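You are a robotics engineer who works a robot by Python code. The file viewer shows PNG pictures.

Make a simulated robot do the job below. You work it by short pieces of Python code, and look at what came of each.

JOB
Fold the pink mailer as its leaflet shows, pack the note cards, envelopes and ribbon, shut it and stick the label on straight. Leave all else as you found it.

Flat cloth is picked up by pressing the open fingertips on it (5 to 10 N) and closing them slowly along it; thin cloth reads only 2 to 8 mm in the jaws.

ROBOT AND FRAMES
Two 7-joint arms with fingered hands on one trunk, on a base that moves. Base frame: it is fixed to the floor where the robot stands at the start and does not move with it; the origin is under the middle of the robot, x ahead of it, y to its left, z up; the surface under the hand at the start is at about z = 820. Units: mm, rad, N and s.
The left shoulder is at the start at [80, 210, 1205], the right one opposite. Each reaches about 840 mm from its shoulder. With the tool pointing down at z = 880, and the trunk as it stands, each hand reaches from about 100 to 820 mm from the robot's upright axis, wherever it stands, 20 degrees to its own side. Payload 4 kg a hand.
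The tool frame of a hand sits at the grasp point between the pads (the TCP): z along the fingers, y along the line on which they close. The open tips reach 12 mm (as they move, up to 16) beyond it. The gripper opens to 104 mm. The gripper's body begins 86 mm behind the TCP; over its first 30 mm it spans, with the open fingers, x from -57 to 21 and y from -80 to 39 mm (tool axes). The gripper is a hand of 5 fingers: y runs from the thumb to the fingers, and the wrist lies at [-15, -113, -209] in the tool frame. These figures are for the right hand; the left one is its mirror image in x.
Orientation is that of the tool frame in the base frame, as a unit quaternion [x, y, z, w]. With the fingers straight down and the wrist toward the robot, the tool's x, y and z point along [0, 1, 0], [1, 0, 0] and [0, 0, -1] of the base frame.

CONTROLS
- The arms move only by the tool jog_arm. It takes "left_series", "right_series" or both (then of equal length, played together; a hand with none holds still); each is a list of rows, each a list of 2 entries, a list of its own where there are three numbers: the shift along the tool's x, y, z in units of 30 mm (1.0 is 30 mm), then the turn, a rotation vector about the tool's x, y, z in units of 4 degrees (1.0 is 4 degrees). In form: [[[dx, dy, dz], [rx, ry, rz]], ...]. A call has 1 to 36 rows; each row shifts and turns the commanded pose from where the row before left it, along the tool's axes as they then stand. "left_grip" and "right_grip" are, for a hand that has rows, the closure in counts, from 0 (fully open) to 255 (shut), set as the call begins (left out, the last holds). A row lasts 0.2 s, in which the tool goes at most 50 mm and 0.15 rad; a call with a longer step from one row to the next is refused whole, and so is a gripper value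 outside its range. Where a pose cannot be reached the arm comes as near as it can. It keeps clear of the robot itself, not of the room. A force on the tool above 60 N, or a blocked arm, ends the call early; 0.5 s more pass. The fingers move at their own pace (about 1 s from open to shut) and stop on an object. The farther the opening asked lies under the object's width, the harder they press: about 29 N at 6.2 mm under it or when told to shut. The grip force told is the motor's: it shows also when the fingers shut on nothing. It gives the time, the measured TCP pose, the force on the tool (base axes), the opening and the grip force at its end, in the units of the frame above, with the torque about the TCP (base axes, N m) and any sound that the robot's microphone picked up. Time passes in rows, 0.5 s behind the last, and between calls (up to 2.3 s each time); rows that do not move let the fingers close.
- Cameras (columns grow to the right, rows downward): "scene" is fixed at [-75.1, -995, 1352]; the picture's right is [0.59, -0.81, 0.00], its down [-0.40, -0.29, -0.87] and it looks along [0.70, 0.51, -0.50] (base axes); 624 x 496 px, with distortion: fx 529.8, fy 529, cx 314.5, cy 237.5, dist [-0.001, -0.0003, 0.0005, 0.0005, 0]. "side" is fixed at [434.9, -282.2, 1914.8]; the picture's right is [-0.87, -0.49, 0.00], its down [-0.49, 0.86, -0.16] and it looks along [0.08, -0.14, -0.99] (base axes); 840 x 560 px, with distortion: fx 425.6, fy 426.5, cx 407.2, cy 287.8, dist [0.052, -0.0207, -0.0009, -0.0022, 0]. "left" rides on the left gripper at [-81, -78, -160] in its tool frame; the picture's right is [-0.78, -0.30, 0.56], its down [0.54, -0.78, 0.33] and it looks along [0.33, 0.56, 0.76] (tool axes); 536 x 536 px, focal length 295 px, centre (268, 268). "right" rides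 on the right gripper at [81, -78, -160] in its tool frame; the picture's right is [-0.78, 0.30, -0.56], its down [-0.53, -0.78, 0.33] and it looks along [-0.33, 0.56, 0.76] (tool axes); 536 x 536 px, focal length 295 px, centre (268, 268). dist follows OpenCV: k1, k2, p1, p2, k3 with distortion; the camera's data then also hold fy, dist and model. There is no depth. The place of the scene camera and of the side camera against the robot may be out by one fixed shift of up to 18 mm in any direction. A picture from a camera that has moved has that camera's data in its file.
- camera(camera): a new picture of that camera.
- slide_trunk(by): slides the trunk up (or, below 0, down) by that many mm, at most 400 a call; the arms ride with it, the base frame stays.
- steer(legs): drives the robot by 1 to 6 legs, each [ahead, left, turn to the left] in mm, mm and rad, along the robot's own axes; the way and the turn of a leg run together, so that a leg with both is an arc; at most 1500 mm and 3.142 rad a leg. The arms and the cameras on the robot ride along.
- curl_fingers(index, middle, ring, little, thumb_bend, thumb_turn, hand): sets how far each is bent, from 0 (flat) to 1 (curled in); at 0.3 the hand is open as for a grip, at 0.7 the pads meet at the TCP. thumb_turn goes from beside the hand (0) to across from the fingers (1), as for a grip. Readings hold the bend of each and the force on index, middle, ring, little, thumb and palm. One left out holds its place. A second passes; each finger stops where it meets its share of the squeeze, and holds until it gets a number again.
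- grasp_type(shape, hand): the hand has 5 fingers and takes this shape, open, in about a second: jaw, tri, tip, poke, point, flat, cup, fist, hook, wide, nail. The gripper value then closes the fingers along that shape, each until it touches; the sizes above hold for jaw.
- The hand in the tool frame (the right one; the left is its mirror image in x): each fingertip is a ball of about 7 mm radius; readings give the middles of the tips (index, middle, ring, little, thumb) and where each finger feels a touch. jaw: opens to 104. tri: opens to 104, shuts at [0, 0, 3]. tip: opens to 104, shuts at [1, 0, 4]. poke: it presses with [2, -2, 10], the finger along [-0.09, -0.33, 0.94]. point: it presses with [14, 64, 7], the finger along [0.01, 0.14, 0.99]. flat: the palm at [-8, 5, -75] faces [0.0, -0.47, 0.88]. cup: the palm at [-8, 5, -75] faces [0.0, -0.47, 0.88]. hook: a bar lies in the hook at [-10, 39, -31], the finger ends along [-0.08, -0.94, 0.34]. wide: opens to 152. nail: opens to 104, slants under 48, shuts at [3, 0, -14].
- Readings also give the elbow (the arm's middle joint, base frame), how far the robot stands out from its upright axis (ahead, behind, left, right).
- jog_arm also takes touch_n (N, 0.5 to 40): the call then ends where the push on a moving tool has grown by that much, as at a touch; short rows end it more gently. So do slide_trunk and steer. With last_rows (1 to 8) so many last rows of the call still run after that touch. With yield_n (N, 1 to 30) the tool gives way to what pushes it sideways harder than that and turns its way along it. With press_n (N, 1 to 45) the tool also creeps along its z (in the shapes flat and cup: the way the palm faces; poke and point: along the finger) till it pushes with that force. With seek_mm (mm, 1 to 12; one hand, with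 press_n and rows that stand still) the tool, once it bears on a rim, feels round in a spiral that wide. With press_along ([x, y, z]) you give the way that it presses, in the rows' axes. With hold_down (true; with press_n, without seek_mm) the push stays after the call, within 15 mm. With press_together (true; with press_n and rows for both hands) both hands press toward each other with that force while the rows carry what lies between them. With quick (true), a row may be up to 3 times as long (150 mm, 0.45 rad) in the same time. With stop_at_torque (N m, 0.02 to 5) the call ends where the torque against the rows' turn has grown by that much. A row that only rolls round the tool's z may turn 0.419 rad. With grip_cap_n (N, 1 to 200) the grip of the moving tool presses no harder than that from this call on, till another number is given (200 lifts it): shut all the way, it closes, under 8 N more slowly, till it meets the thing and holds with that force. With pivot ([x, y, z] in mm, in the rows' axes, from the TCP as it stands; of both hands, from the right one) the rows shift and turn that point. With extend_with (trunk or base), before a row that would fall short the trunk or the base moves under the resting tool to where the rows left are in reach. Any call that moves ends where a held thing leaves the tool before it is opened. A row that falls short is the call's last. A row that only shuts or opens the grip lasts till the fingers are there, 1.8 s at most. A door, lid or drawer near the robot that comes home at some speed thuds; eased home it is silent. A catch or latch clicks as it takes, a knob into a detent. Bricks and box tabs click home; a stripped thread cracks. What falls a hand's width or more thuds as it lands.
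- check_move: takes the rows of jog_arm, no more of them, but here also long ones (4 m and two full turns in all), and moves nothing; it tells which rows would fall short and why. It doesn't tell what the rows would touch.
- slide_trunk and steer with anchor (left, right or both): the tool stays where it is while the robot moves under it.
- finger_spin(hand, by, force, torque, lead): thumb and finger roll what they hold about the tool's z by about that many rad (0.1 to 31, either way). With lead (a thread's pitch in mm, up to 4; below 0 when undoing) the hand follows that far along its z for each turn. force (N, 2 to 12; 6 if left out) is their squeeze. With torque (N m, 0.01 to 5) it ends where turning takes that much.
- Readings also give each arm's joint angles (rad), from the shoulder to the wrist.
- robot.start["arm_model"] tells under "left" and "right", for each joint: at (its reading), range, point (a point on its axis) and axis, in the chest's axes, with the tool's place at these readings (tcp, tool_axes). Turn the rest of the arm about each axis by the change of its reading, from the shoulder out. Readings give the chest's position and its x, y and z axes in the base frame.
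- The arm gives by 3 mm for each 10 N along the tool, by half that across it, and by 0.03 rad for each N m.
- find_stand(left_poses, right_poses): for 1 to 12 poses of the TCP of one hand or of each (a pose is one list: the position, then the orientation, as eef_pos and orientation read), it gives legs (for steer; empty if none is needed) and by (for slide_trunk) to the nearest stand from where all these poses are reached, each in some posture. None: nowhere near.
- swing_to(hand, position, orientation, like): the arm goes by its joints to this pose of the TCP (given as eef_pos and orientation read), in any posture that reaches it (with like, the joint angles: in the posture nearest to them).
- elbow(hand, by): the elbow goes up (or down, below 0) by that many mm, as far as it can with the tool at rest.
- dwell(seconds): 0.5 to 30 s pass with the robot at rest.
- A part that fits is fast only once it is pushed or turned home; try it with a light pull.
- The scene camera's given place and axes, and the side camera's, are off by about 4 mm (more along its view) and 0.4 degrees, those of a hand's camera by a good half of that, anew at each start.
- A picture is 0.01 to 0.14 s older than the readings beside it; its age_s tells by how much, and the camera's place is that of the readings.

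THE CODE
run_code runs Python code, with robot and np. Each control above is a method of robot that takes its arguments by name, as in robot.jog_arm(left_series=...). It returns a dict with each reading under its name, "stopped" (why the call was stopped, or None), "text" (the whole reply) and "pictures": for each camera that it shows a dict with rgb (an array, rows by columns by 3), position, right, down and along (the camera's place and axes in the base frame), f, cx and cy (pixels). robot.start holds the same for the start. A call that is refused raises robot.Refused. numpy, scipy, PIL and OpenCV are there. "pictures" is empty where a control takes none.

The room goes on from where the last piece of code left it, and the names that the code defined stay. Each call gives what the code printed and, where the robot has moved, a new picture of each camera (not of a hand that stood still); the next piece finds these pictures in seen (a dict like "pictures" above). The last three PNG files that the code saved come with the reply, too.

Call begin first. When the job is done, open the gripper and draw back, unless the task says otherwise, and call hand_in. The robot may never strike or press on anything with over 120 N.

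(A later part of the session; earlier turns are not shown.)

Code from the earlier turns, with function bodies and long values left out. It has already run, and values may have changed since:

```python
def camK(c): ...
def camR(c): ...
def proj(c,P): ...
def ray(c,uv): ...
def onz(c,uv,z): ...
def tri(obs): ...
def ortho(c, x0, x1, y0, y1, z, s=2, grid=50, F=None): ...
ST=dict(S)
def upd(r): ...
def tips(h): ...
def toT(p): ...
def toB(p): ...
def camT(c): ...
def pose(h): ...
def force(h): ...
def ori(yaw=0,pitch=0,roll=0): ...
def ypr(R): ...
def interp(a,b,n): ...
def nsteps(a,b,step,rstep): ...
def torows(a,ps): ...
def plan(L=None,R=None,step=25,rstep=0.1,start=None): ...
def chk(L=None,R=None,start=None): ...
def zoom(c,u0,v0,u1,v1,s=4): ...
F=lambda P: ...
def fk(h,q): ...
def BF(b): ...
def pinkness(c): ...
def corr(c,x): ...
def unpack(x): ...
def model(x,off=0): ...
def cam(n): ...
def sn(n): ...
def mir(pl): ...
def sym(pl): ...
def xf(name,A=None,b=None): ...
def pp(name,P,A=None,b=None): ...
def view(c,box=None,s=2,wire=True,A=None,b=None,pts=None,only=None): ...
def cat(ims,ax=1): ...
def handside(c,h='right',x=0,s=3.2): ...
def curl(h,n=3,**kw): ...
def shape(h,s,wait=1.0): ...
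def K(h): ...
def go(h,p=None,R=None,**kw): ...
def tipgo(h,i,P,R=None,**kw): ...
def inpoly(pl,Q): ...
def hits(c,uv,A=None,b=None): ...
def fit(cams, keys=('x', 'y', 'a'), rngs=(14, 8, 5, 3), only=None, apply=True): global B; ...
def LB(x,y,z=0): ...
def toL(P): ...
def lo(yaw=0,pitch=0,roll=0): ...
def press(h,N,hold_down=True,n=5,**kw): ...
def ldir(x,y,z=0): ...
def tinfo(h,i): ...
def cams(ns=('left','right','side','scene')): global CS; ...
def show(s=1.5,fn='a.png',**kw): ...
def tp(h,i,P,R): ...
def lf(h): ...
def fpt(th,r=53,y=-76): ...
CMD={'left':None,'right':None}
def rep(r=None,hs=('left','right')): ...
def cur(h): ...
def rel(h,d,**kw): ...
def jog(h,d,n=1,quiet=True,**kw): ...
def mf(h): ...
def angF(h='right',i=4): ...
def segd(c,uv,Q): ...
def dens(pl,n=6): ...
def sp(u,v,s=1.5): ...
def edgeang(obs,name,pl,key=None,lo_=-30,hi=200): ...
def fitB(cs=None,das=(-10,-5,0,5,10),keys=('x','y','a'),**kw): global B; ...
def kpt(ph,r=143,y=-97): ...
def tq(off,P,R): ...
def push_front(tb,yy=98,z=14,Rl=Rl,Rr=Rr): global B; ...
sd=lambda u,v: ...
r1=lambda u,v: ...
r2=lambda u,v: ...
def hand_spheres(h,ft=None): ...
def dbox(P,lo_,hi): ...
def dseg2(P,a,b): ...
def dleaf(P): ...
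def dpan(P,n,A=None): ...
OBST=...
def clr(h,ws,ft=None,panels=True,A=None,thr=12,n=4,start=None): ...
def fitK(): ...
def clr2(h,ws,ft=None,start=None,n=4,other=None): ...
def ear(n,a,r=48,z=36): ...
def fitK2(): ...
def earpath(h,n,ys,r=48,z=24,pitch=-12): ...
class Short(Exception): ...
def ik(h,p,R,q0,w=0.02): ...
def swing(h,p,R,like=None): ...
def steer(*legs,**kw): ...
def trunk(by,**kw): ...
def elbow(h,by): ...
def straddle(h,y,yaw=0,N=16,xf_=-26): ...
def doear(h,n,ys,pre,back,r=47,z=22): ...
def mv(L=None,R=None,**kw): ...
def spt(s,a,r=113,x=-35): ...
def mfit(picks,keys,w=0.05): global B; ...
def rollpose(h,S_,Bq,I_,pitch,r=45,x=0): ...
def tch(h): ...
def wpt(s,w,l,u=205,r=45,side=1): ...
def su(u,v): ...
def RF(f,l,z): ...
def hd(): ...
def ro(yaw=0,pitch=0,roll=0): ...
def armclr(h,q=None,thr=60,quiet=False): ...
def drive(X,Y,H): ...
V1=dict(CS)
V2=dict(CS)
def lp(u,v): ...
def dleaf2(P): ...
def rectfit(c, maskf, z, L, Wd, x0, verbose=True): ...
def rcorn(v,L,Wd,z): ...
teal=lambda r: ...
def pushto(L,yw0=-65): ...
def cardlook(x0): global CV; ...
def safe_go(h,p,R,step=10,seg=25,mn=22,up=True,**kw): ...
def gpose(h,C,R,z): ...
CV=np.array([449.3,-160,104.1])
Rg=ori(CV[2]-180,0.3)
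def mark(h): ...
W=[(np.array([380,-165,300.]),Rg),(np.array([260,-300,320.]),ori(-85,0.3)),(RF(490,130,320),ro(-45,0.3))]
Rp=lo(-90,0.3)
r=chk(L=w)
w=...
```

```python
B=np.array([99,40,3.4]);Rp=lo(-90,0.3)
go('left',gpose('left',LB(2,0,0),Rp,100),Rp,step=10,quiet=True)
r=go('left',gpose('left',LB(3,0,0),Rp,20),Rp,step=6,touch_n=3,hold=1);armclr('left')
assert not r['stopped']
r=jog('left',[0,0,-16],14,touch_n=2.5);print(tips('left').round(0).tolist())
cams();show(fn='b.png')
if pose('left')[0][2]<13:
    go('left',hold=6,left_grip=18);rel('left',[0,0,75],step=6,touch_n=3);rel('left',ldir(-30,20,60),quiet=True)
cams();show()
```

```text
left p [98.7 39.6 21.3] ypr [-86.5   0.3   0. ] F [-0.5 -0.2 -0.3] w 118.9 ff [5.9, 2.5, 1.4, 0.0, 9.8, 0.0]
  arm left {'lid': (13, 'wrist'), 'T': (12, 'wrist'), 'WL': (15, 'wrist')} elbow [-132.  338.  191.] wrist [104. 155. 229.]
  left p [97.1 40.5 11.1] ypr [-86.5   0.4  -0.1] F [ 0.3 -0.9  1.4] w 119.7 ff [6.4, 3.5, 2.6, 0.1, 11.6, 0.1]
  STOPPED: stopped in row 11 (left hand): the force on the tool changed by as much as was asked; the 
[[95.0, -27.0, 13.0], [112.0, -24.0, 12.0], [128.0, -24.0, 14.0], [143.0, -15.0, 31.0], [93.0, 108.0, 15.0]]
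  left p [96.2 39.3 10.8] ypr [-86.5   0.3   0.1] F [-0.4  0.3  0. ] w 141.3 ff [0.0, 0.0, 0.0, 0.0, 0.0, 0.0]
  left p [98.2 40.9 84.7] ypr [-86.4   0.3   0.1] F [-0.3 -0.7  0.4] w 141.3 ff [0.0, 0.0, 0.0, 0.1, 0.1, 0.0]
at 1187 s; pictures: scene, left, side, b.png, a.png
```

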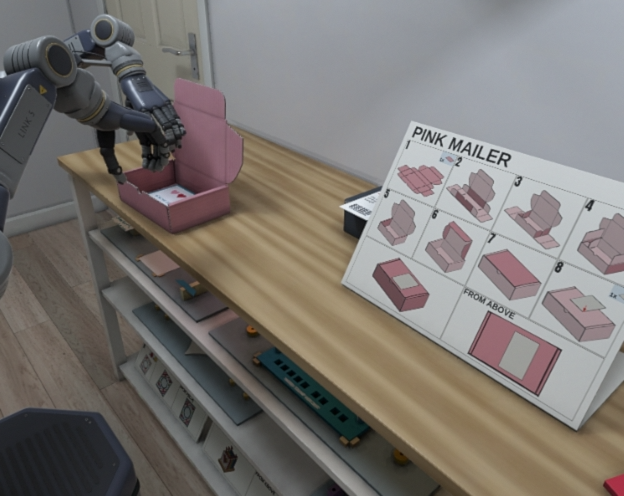

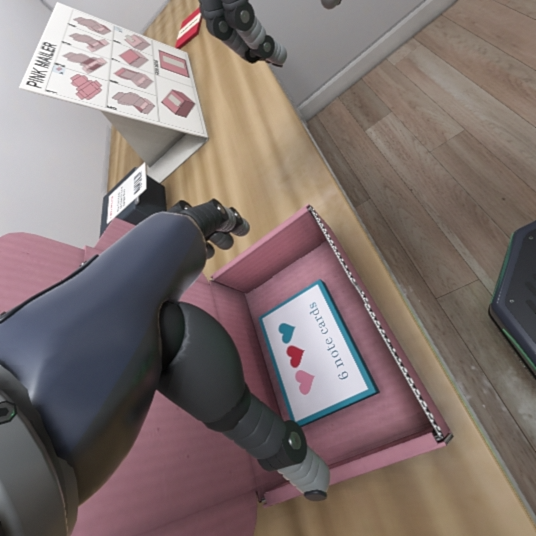

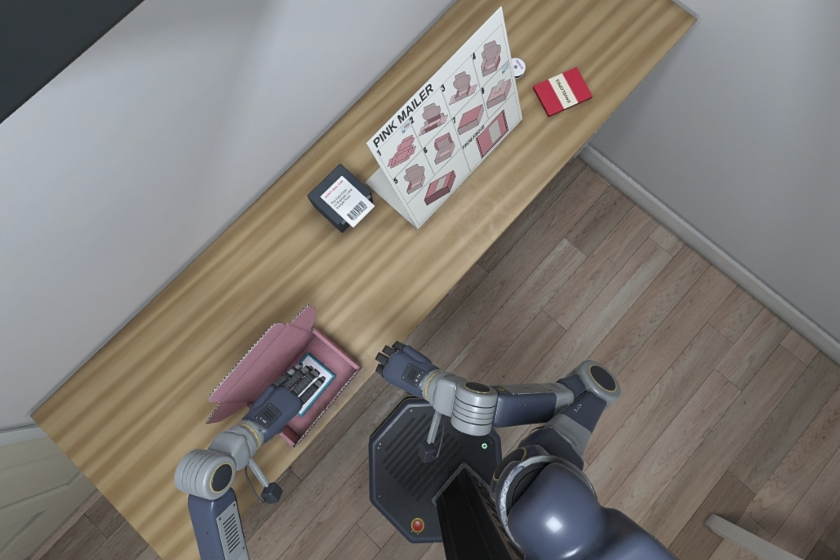

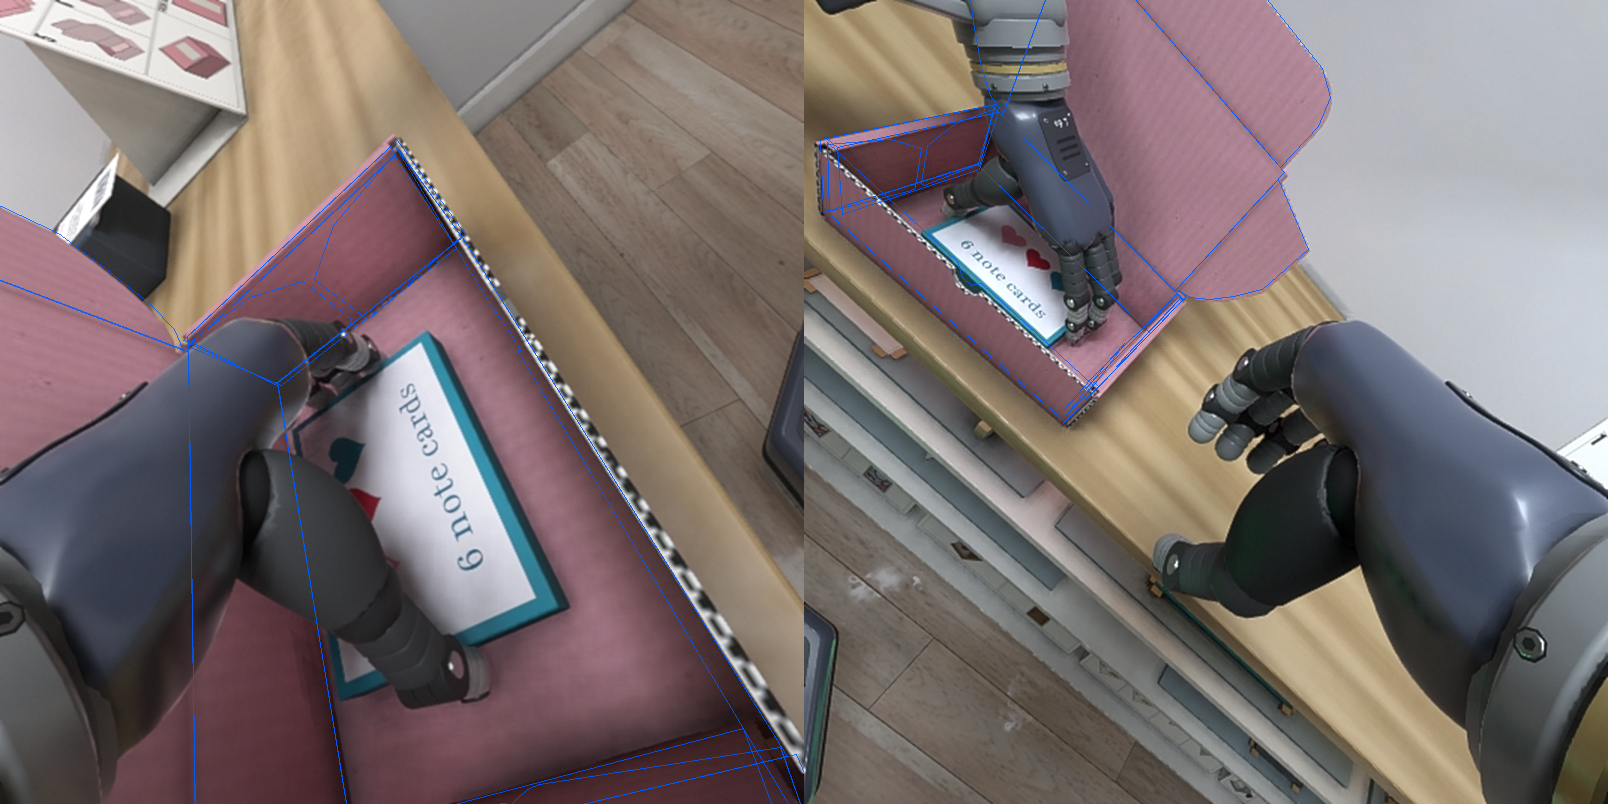

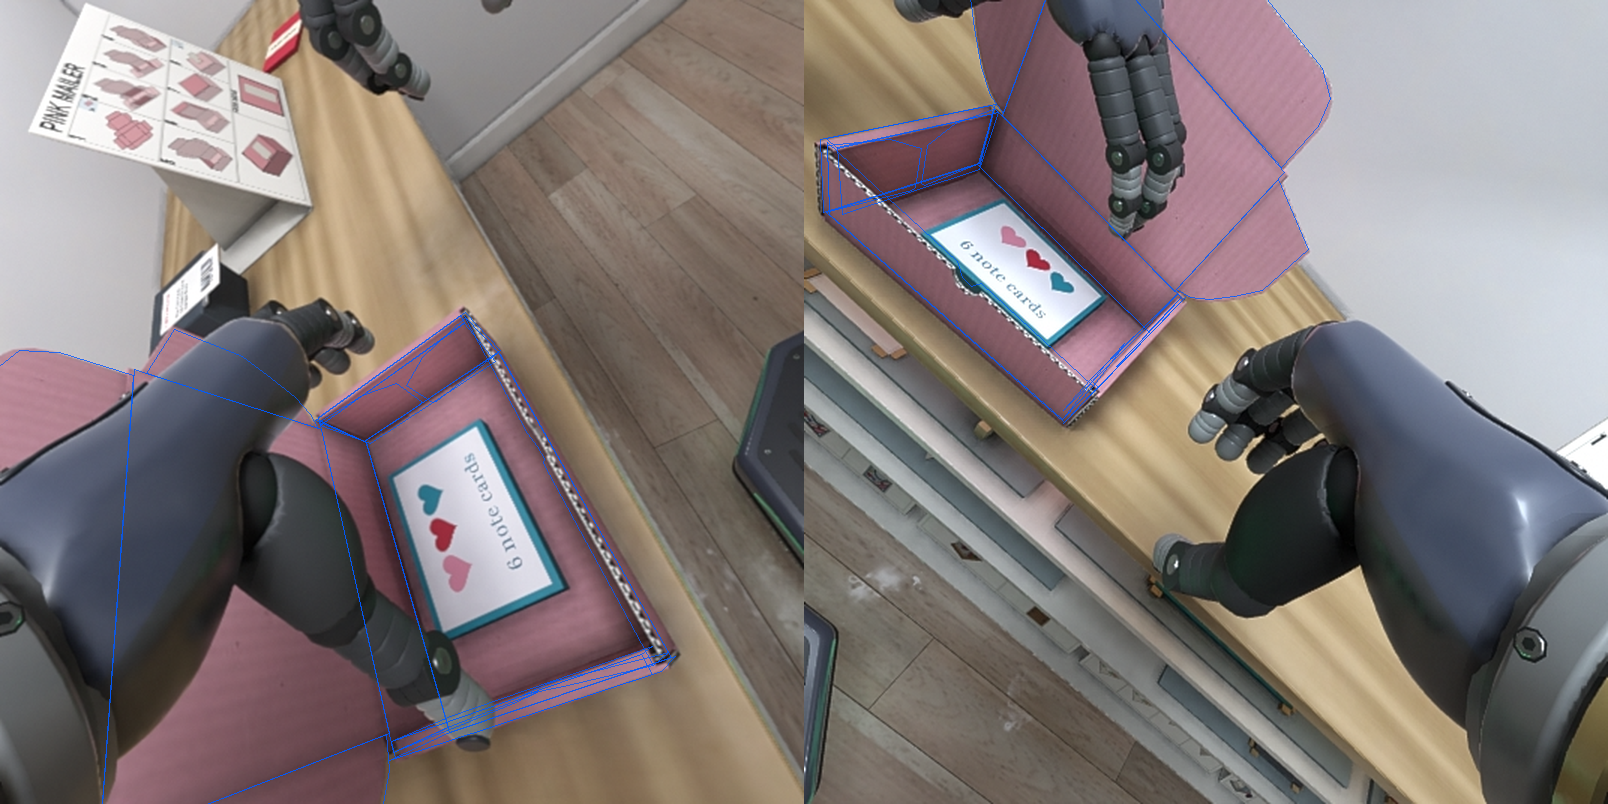

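```python
rp=lambda u,v:np.array([u/5,60+v/5]);lp2=lambda u,v:np.array([230+(u-900)/5,210+v/5])
E=[tri([(V1['right'],rp(*a)),(V1['left'],lp2(*b))]) for a,b in zip([(411,316),(752,478),(702,640),(326,485)],[(1213,370),(1303,102),(1497,110),(1408,402)])]
for e in E: print(e)
P=np.array([e[0] for e in E]);print([np.linalg.norm(P[i]-P[(i+1)%4]).round(1) for i in range(4)],P.mean(0))
print('ribbon',tri([(V1['right'],rp(405,175)),(V2['left'],np.array([270.5,185.8]))]))
print('thick',onz(V1['right'],[rp(326,485),rp(326,496),rp(702,640),rp(698,650)],0))
shape('left','jaw',0)
go('left',RF(365,210,180),ro(-20,5),left_grip=150,step=20,rstep=0.08);print(ST['left_joint angles'])
drive(-385,-760,0);armclr('right');armclr('left')
```

```text
(array([ 219.44, -946.67,    4.87]), [0.06601918347536186, 0.06601918347538155])
(array([  172.35, -1071.23,     3.02]), [0.8385680492381473, 0.8385680492380008])
(array([   82.33, -1033.97,     2.55]), [1.3297848187430055, 1.3297848187431986])
(array([ 127.75, -910.3 ,    6.99]), [1.0696179856059824, 1.069617985605923])
[np.float64(133.2), np.float64(97.4), np.float64(131.8), np.float64(98.7)] [ 150.47 -990.54    4.36]
ribbon (array([ 287.68, -953.08,   13.33]), [1.7526457455152153, 1.752645745515408])
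thick [[  132.82  -910.64     0.  ]
 [  127.76  -910.14     0.  ]
 [   83.07 -1033.82    -0.  ]
 [   77.84 -1031.29     0.  ]]
  left p [-21.5 255.8 180.3] ypr [-20.1   4.9   0.1] F [ 1.1 -1.2  0.2] w 42.9 ff [0.0, 0.1, 0.1, 0.0, 0.0, 0.0]
[1.264, 0.244, -0.993, 2.391, 0.586, -1.791, -0.218]
  left p [ -17.5 -547.9  180.3] ypr [-19.1   4.8  -0. ] F [-0.5  0.6  0.2] w 42.9 ff [0.1, 0.0, 0.1, 0.0, 0.0, 0.0]
  right p [ -36.8 -946.6  179. ] ypr [17.1  5.2 -0.2] F [1.  0.6 0.2] w 42.8 ff [0.0, 0.1, 0.0, 0.0, 0.1, 0.0]
  chest [-378.61 -763.91  421.2 ] 1.1
  axis [-380. -767.    0.]
  arm right {} elbow [ -330. -1184.   211.] wrist [-161. -998.  377.]
  arm left {} elbow [-304. -488.  127.] wrist [-140. -490.  379.]
at 1196 s; pictures: scene, right, left, side
```

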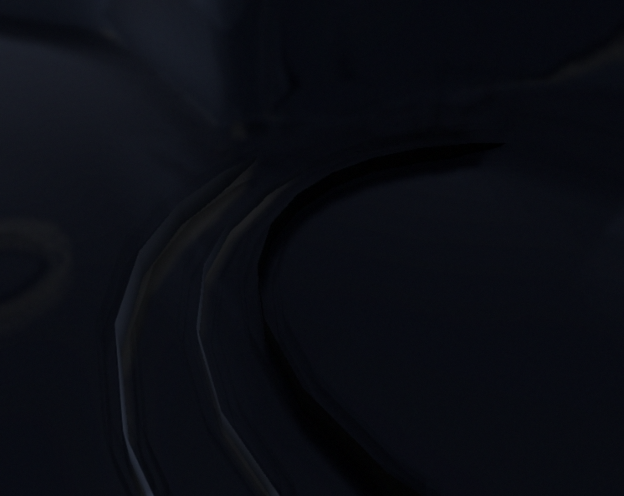

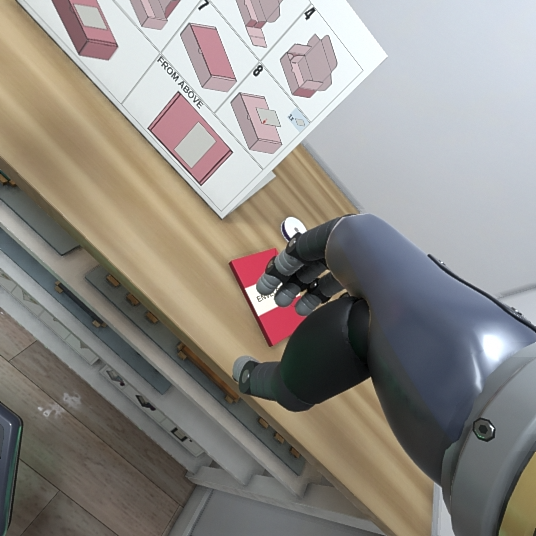

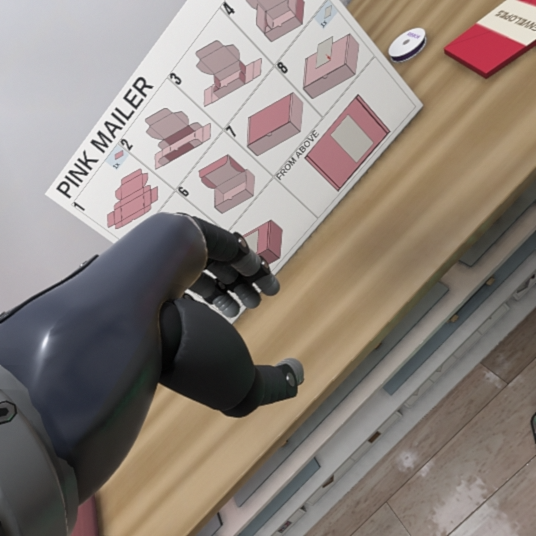

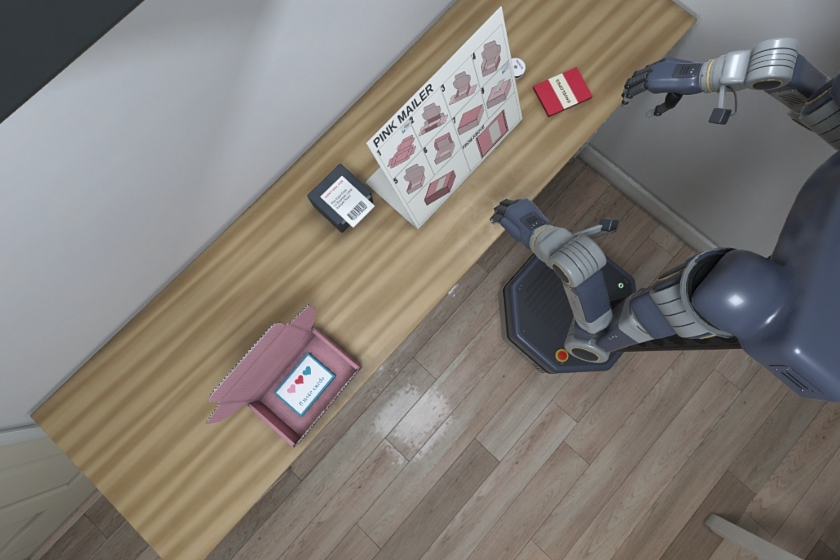

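```python
cams();V4=dict(CS)
OBST['rwall']=lambda P:P[:,1]+1410
EV=np.array([150.,-990,69.5]);Re=ori(EV[2],0.3)
shape('right','wide',2.0)
W=[(np.array([60,-990,140.]),ori(45,3)),(gpose('right',EV,Re,70),Re)]
clr('right',W,start=pose('right'),thr=60,panels=False);r=chk(R=W);assert 'every row' in r['text']
mv(R=W,step=18,right_grip=12);armclr('right',thr=150);print(ST['right_fingertips'],ST['right_gripper_width'],ST['right_joint angles'])
cams();V5=dict(CS)
view(CS['right'],s=2.4,wire=False,pts=np.r_[rcorn(EV,132,97,8),rcorn(EV,132,97,0),tips('right')]).save('a.png')
view(V4['left'],(380,0,536,90),8,wire=False,pts=np.r_[rcorn(EV,132,97,8),rcorn(EV,132,97,0)]).save('b.png')
```

```text
clr right {'leaf': (54.0, 'f1', 1)}
every row is in reach
right fingertips at the last pose, as now bent (base frame): [[454.0, -1045.0, 906.0], [469.0, -1054.0, 904.0], [483.0, -1063.0, 909.0], [495.0, -1078.0, 929.0], [367.0, -1185.0, 905.0]]
  right p [ 143.6 -986.4   68.4] ypr [69.6  0.5  0. ] F [-0.4 -0.1 -0.7] w 145.5 ff [0.0, 0.0, 0.1, 0.0, 0.1, 0.1]
  arm right {'rwall': (147, 'elbow')} elbow [ -170. -1193.   261.] wrist [  115. -1099.   279.]
[[6.1, 78.5, -11.7], [-10.9, 79.7, -9.7], [-28.5, 79.7, -13.7], [-44.8, 74.6, -34.5], [0.4, -80.3, -12.5]] 145.5 [0.997, 1.023, -1.374, 1.304, 1.545, -1.229, -1.042]
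at 1203 s; pictures: scene, right, side, a.png, b.png
```

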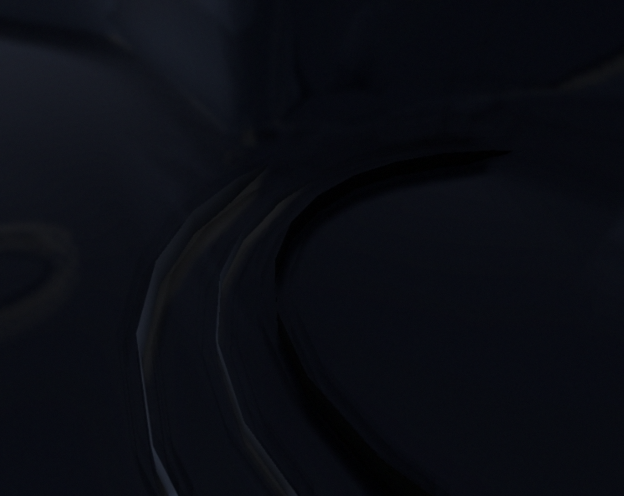

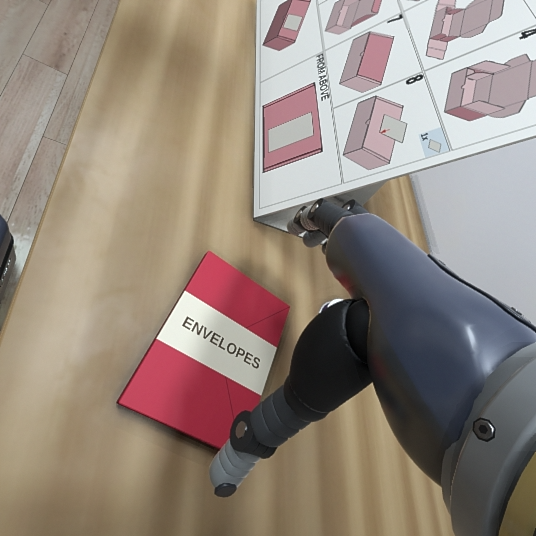

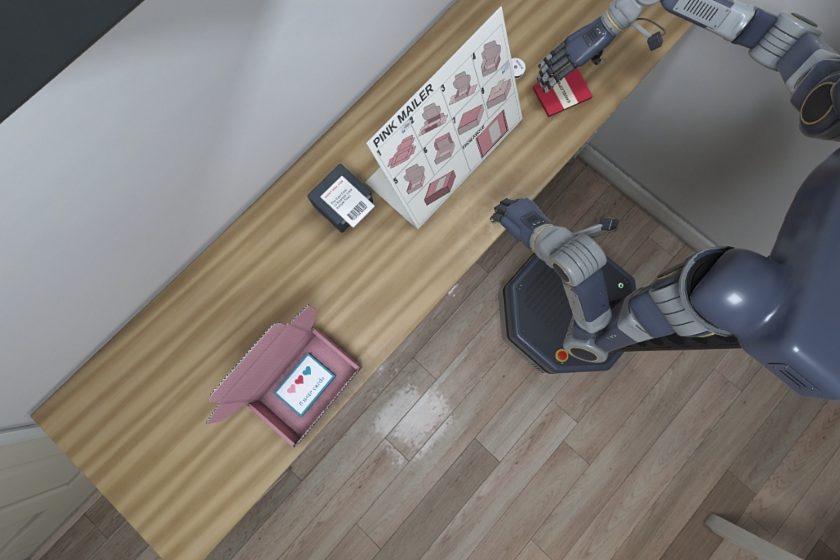

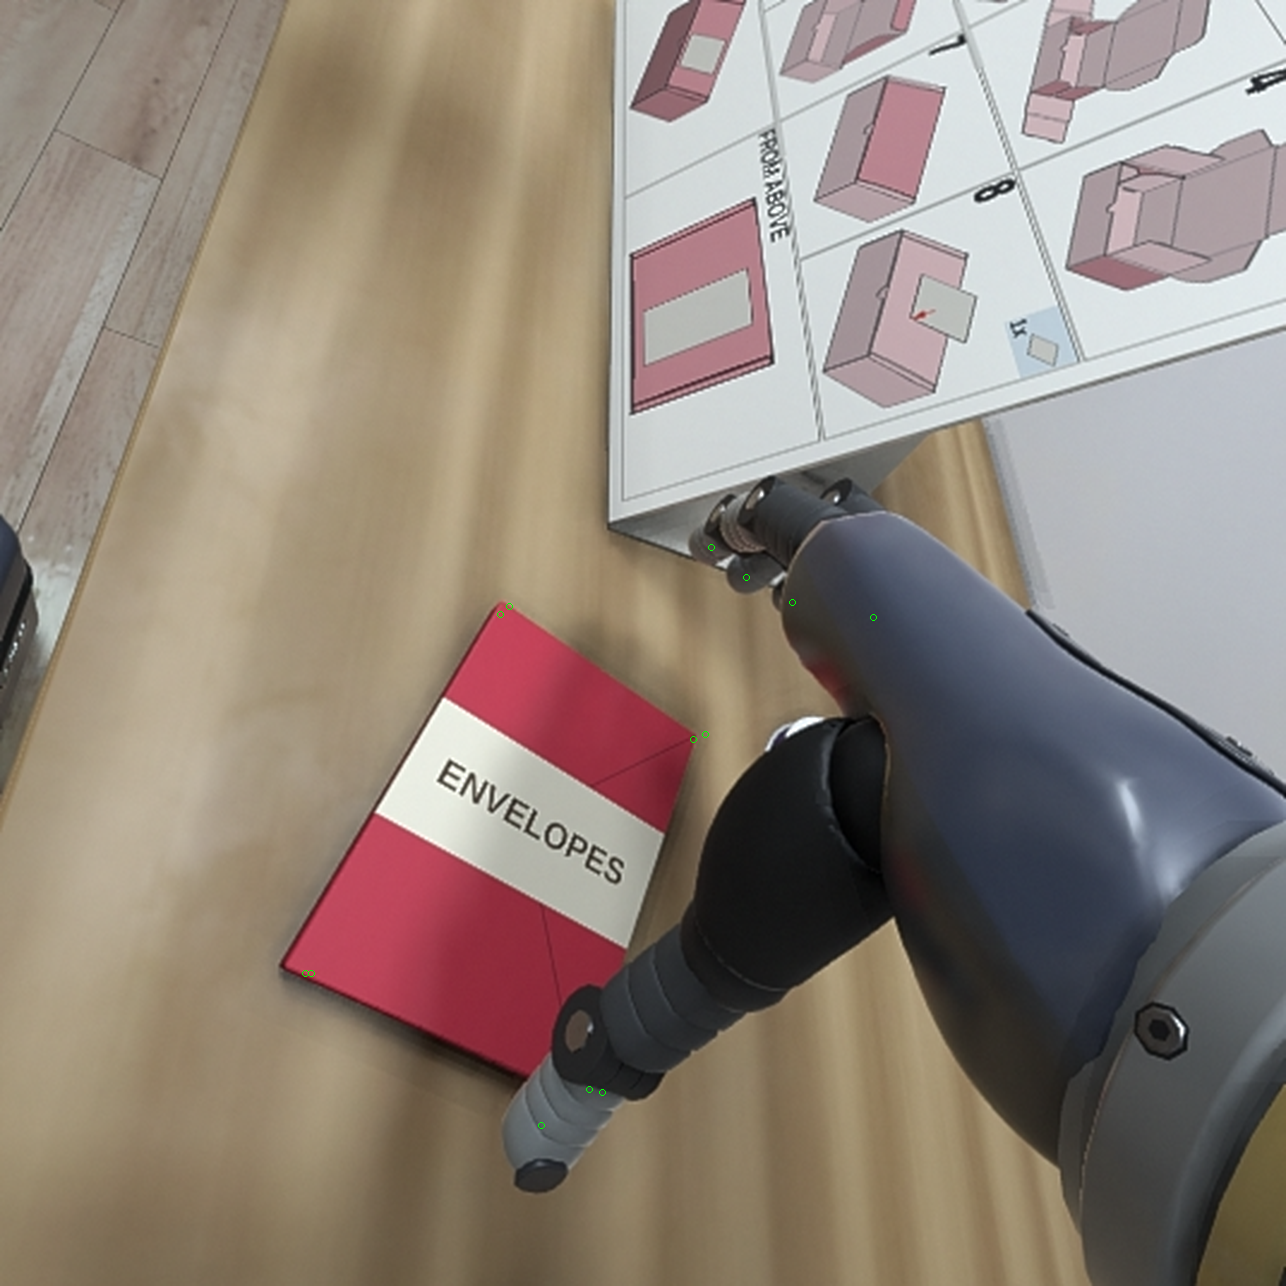

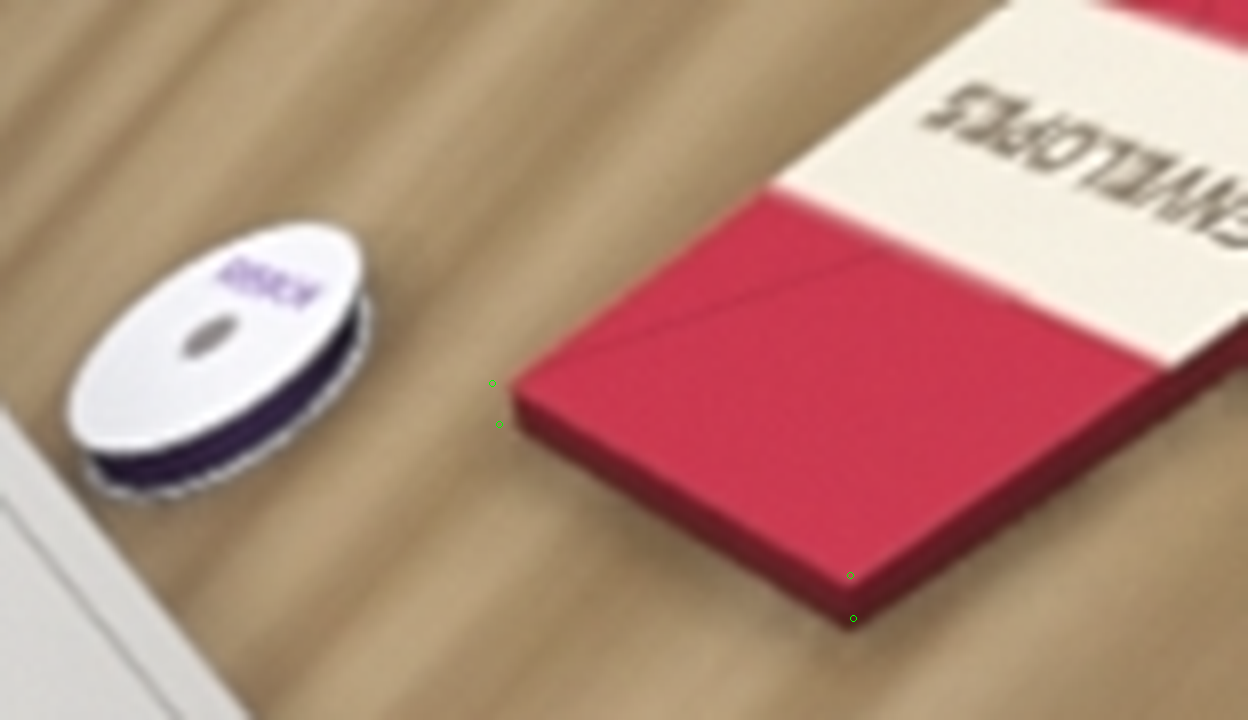

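```python
P=onz(V5['right'],np.array([(502,601),(695,740),(283,963)])/2.4,8);print(P,np.linalg.norm(P[0]-P[1]),np.linalg.norm(P[0]-P[2]))
d1=P[0]-P[2];d2=P[1]-P[0];a=(np.degrees(np.arctan2(d1[1],d1[0]))+np.degrees(np.arctan2(d2[1],d2[0]))+90)/2
EV=np.array([*((P[1]+P[2])/2)[:2],a]);print(EV)
Re=ori(EV[2],0.5)
go('right',gpose('right',EV,Re,25),Re,step=8,touch_n=3,hold=2,quiet=True)
go('right',gpose('right',EV,Re,8),Re,step=4,touch_n=3,hold=2,quiet=True);print(tips('right').round(1).tolist())
cams();view(CS['right'],s=2,wire=False,pts=np.r_[rcorn(EV,131,96,8),tips('right')]).save('b.png')
r=jog('right',[0,0,-16],16,touch_n=2.5);print(tips('right').round(1).tolist(),ST['right_finger forces'])
```

```text
[[  124.61  -909.99     8.  ]
 [  213.13  -948.36     8.  ]
 [   73.96 -1032.3      8.  ]] 96.4742527367874 132.38347216889983
[ 143.54 -990.33   67.03]
[[161.8, -912.1, 20.2], [178.0, -917.5, 18.2], [194.2, -924.3, 22.2], [207.3, -935.4, 43.0], [106.1, -1061.0, 20.0]]
  right p [ 137.4 -987.2   -3.7] ypr [67.2  0.4 -0. ] F [0.1 0.3 0.1] w 145.1 ff [0.0, 0.2, 0.1, 0.0, 0.3, 0.0]
  STOPPED: stopped in row 14 (right hand): the force on the tool changed by as much as was asked; the
[[162.2, -912.5, 8.5], [178.3, -918.0, 6.5], [194.5, -924.8, 10.5], [207.5, -936.0, 31.3], [104.9, -1061.3, 7.9]] [0.0, 0.2, 0.1, 0.0, 0.3, 0.0]
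at 1210 s; pictures: scene, right, side, b.png
```

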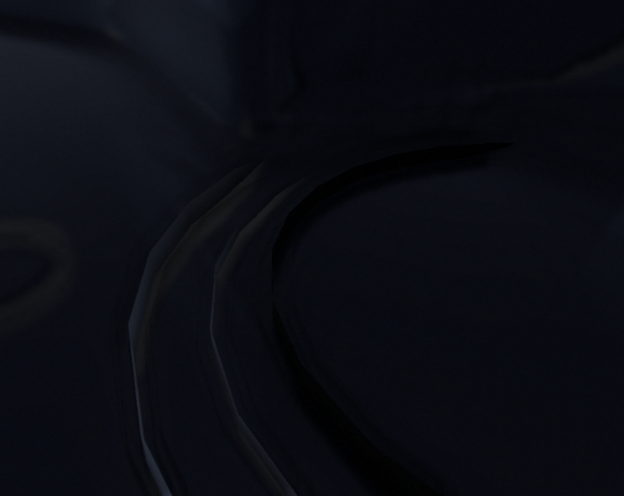

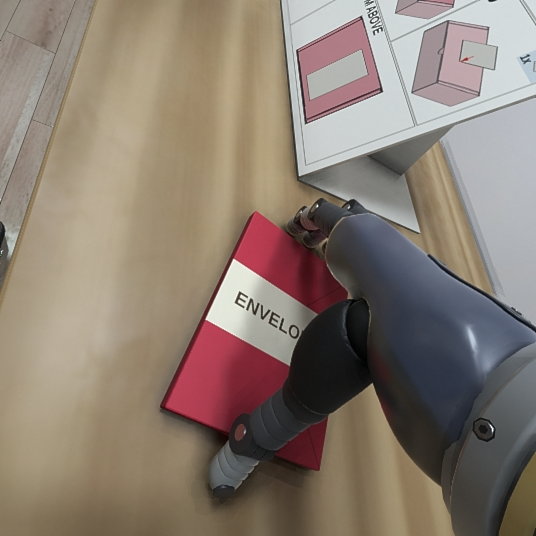

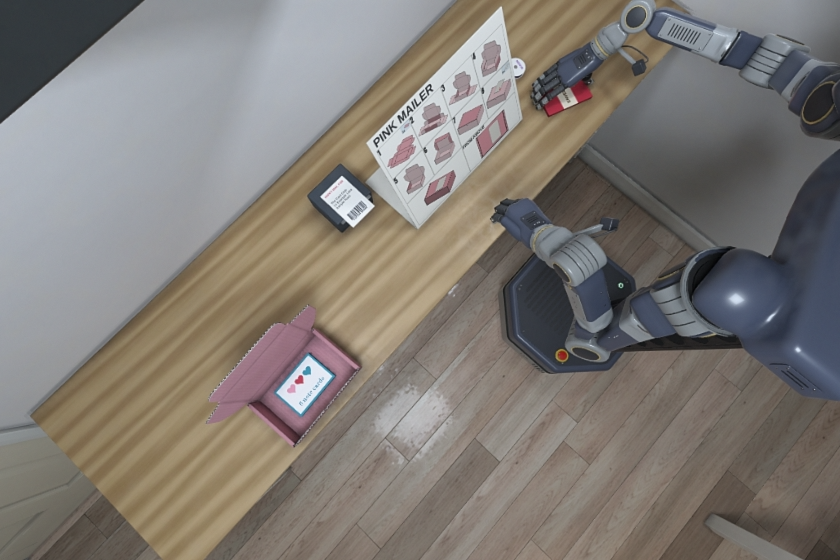

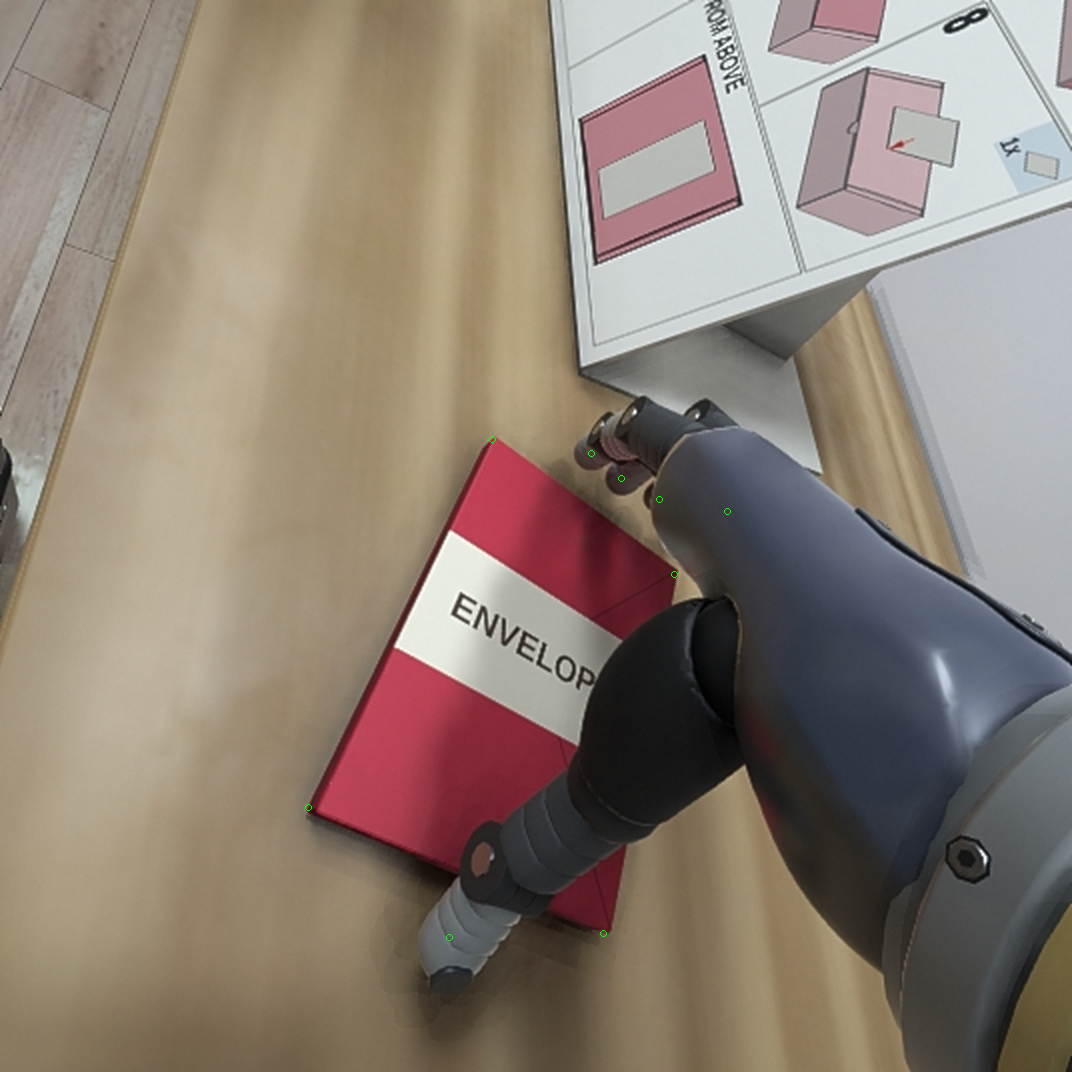

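```python
CMD['right']=None
p=gpose('right',EV,Re,0.3);go('right',p,Re,step=2,hold=2,quiet=True)
r=go('right',hold=8,right_grip=80,grip_cap_n=10);print(tips('right').round(1).tolist())
t=ST['right_touch'];p_,R_=pose('right');print([None if q is None else (p_+R_@np.array(q)).round(0).tolist() for q in t])
cams();view(CS['right'],s=2,wire=False).save('b.png')
r=rel('right',[0,0,14],step=2,hold=3,keep=True);print(tips('right').round(1).tolist(),mf('right'))
cams();view(CS['right'],s=2,wire=False).save('a.png')
```

```text
right p [ 137.6 -988.2    3.8] ypr [66.9  0.9 -0.2] F [-0.9 -2.9  6.4] w 124.5 ff [9.2, 6.0, 2.5, 0.1, 18.3, 0.1]
[[159.5, -920.7, 9.6], [175.5, -926.9, 8.1], [190.9, -933.1, 11.2], [199.9, -950.3, 27.4], [108.5, -1052.6, 6.9]]
[[157.0, -925.0, 11.0], [174.0, -928.0, 6.0], [189.0, -937.0, 10.0], None, [111.0, -1048.0, 11.0]]
  right p [ 138.4 -988.1   14.6] ypr [66.9  0.9 -0.1] F [ 0.1  0.7 -0.6] w 124.3 ff [8.2, 3.9, 2.5, 0.0, 14.7, 0.1]
[[160.3, -920.1, 19.5], [175.5, -926.7, 17.7], [190.2, -933.8, 21.7], [200.7, -950.2, 38.1], [110.2, -1054.2, 18.6]] [ 0.1  0.  -0.2]
at 1215 s; pictures: scene, right, side, b.png, a.png
```

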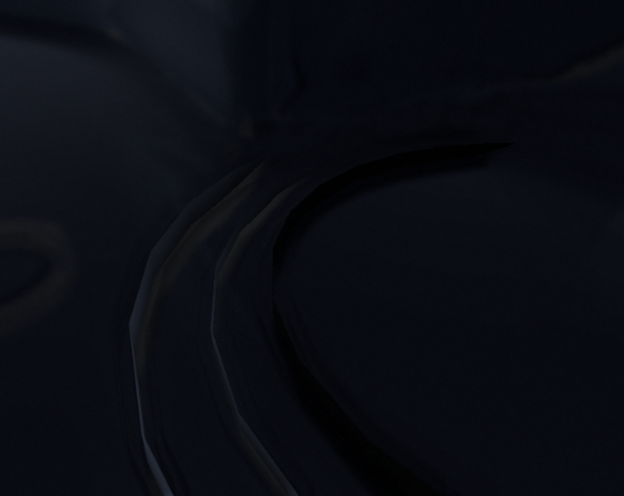

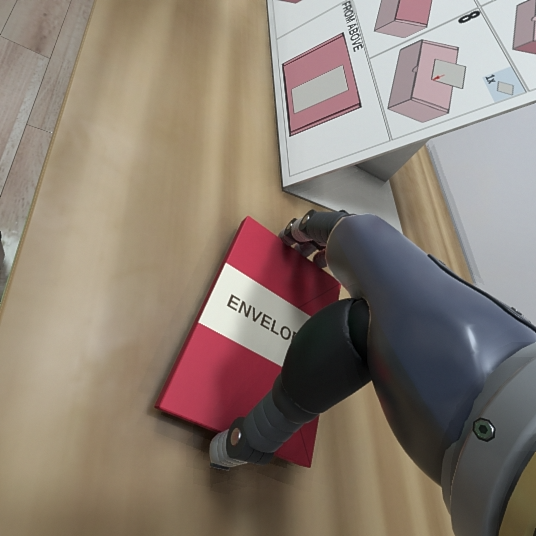

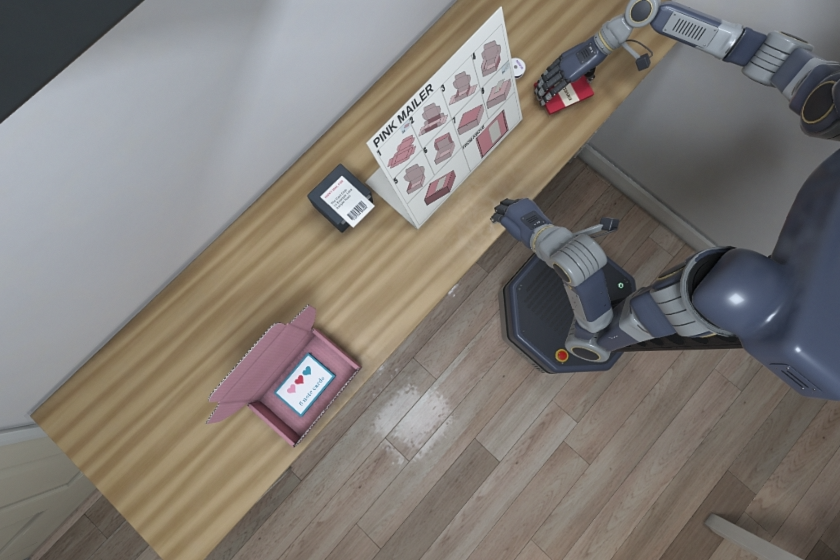

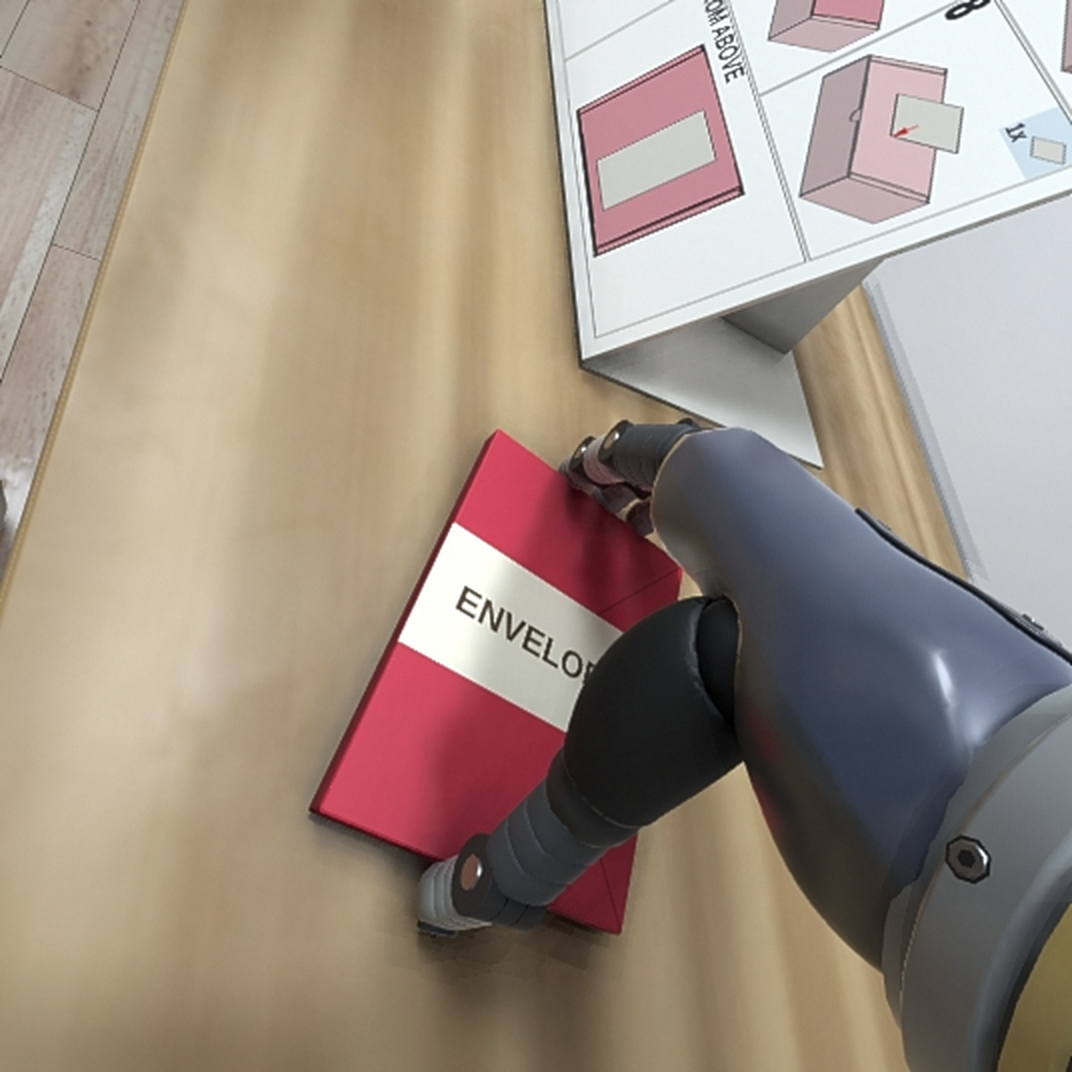

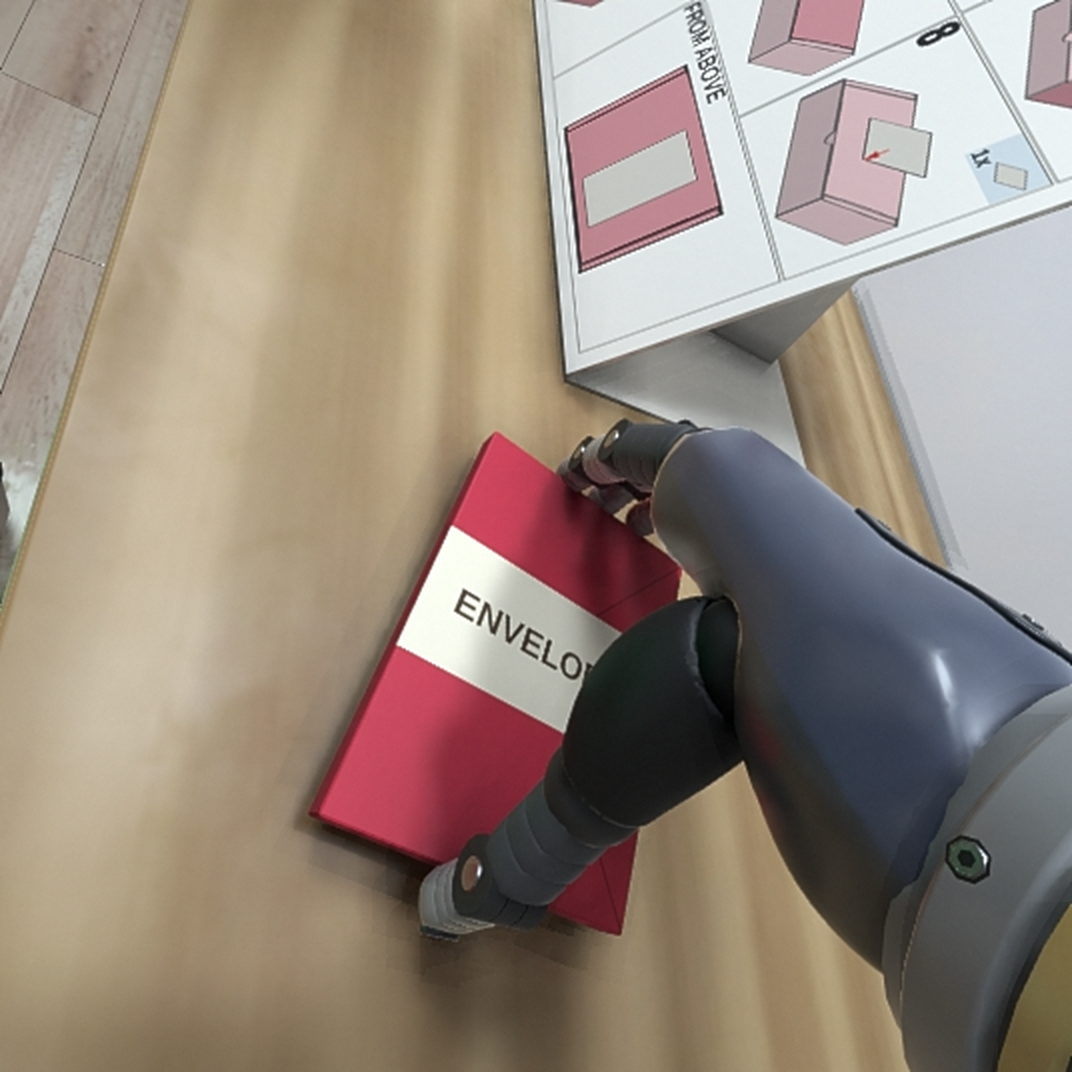

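```python
a0=np.array(CS['right']['rgb'])
upd(robot.dwell(seconds=6));cams()
red=lambda r:(r[...,0]-r[...,1]>70)&(r[...,0]-r[...,2]>50)&(r[...,2]>r[...,1]-5)
def cen(a): m=red(a.astype(float));m[:200]=0;return np.argwhere(m).mean(0).round(1),m.sum()
print(cen(a0),cen(CS['right']['rgb']),ST['right_gripper_width'])
R1=ori(88,0.5)
mv(R=[(np.array([125,-992,32.]),Re),(np.array([72,-990,34.]),R1)],step=8,rstep=0.04,hold=1);cams();print(cen(CS['right']['rgb']))
clr('right',(np.array([72,-600,34.]),R1),thr=60,panels=False)
drive(-380,-400,hd());cams();print(cen(CS['right']['rgb']))
if pose('right')[0][0]<90: drive(-382,-30,0)
cams();print(cen(CS['right']['rgb']));show()
```

```text
(array([345.7, 229.5]), np.int64(10910)) (array([347.3, 229.2]), np.int64(10959)) 124.9
  right p [  73.1 -990.2   34.5] ypr [88.   1.  -0.2] F [ 0.3  0.5 -0.2] w 125.0 ff [9.5, 4.4, 2.1, 0.0, 15.6, 0.0]
(array([353.1, 228.6]), np.int64(9821))
  clr right {'table': (28.9, 'f1', 0)}
  left p [ -19.7 -187.6  180.9] ypr [-18.9   5.    0. ] F [-1.1 -0.1 -0.3] w 42.9 ff [0.0, 0.0, 0.0, 0.0, 0.0, 0.0]
  right p [  73.3 -628.3   32.6] ypr [88.1  1.2 -0.1] F [-0.5 -0.  -0.2] w 124.4 ff [8.7, 4.1, 2.1, 0.0, 14.6, 0.0]
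  chest [-377.65 -404.98  422.6 ] 1.5
  axis [-382. -405.    0.]
(array([355.7, 232.4]), np.int64(11303))
  left p [-12.6 176.8 179.9] ypr [-20.3   4.9  -0. ] F [-0.4  0.1  0.5] w 42.9 ff [0.1, 0.0, 0.1, 0.1, 0.0, 0.1]
  right p [  67.1 -265.4   33.1] ypr [86.7  0.9 -0.1] F [-0.2 -0.5 -0.6] w 124.6 ff [9.1, 4.4, 2.8, 0.0, 15.6, 0.0]
  chest [-377.74  -30.35  422.6 ] -0.3
  axis [-381.  -32.    0.]
(array([356.5, 233.9]), np.int64(11903))
at 1230 s; pictures: scene, right, left, side, a.png
```

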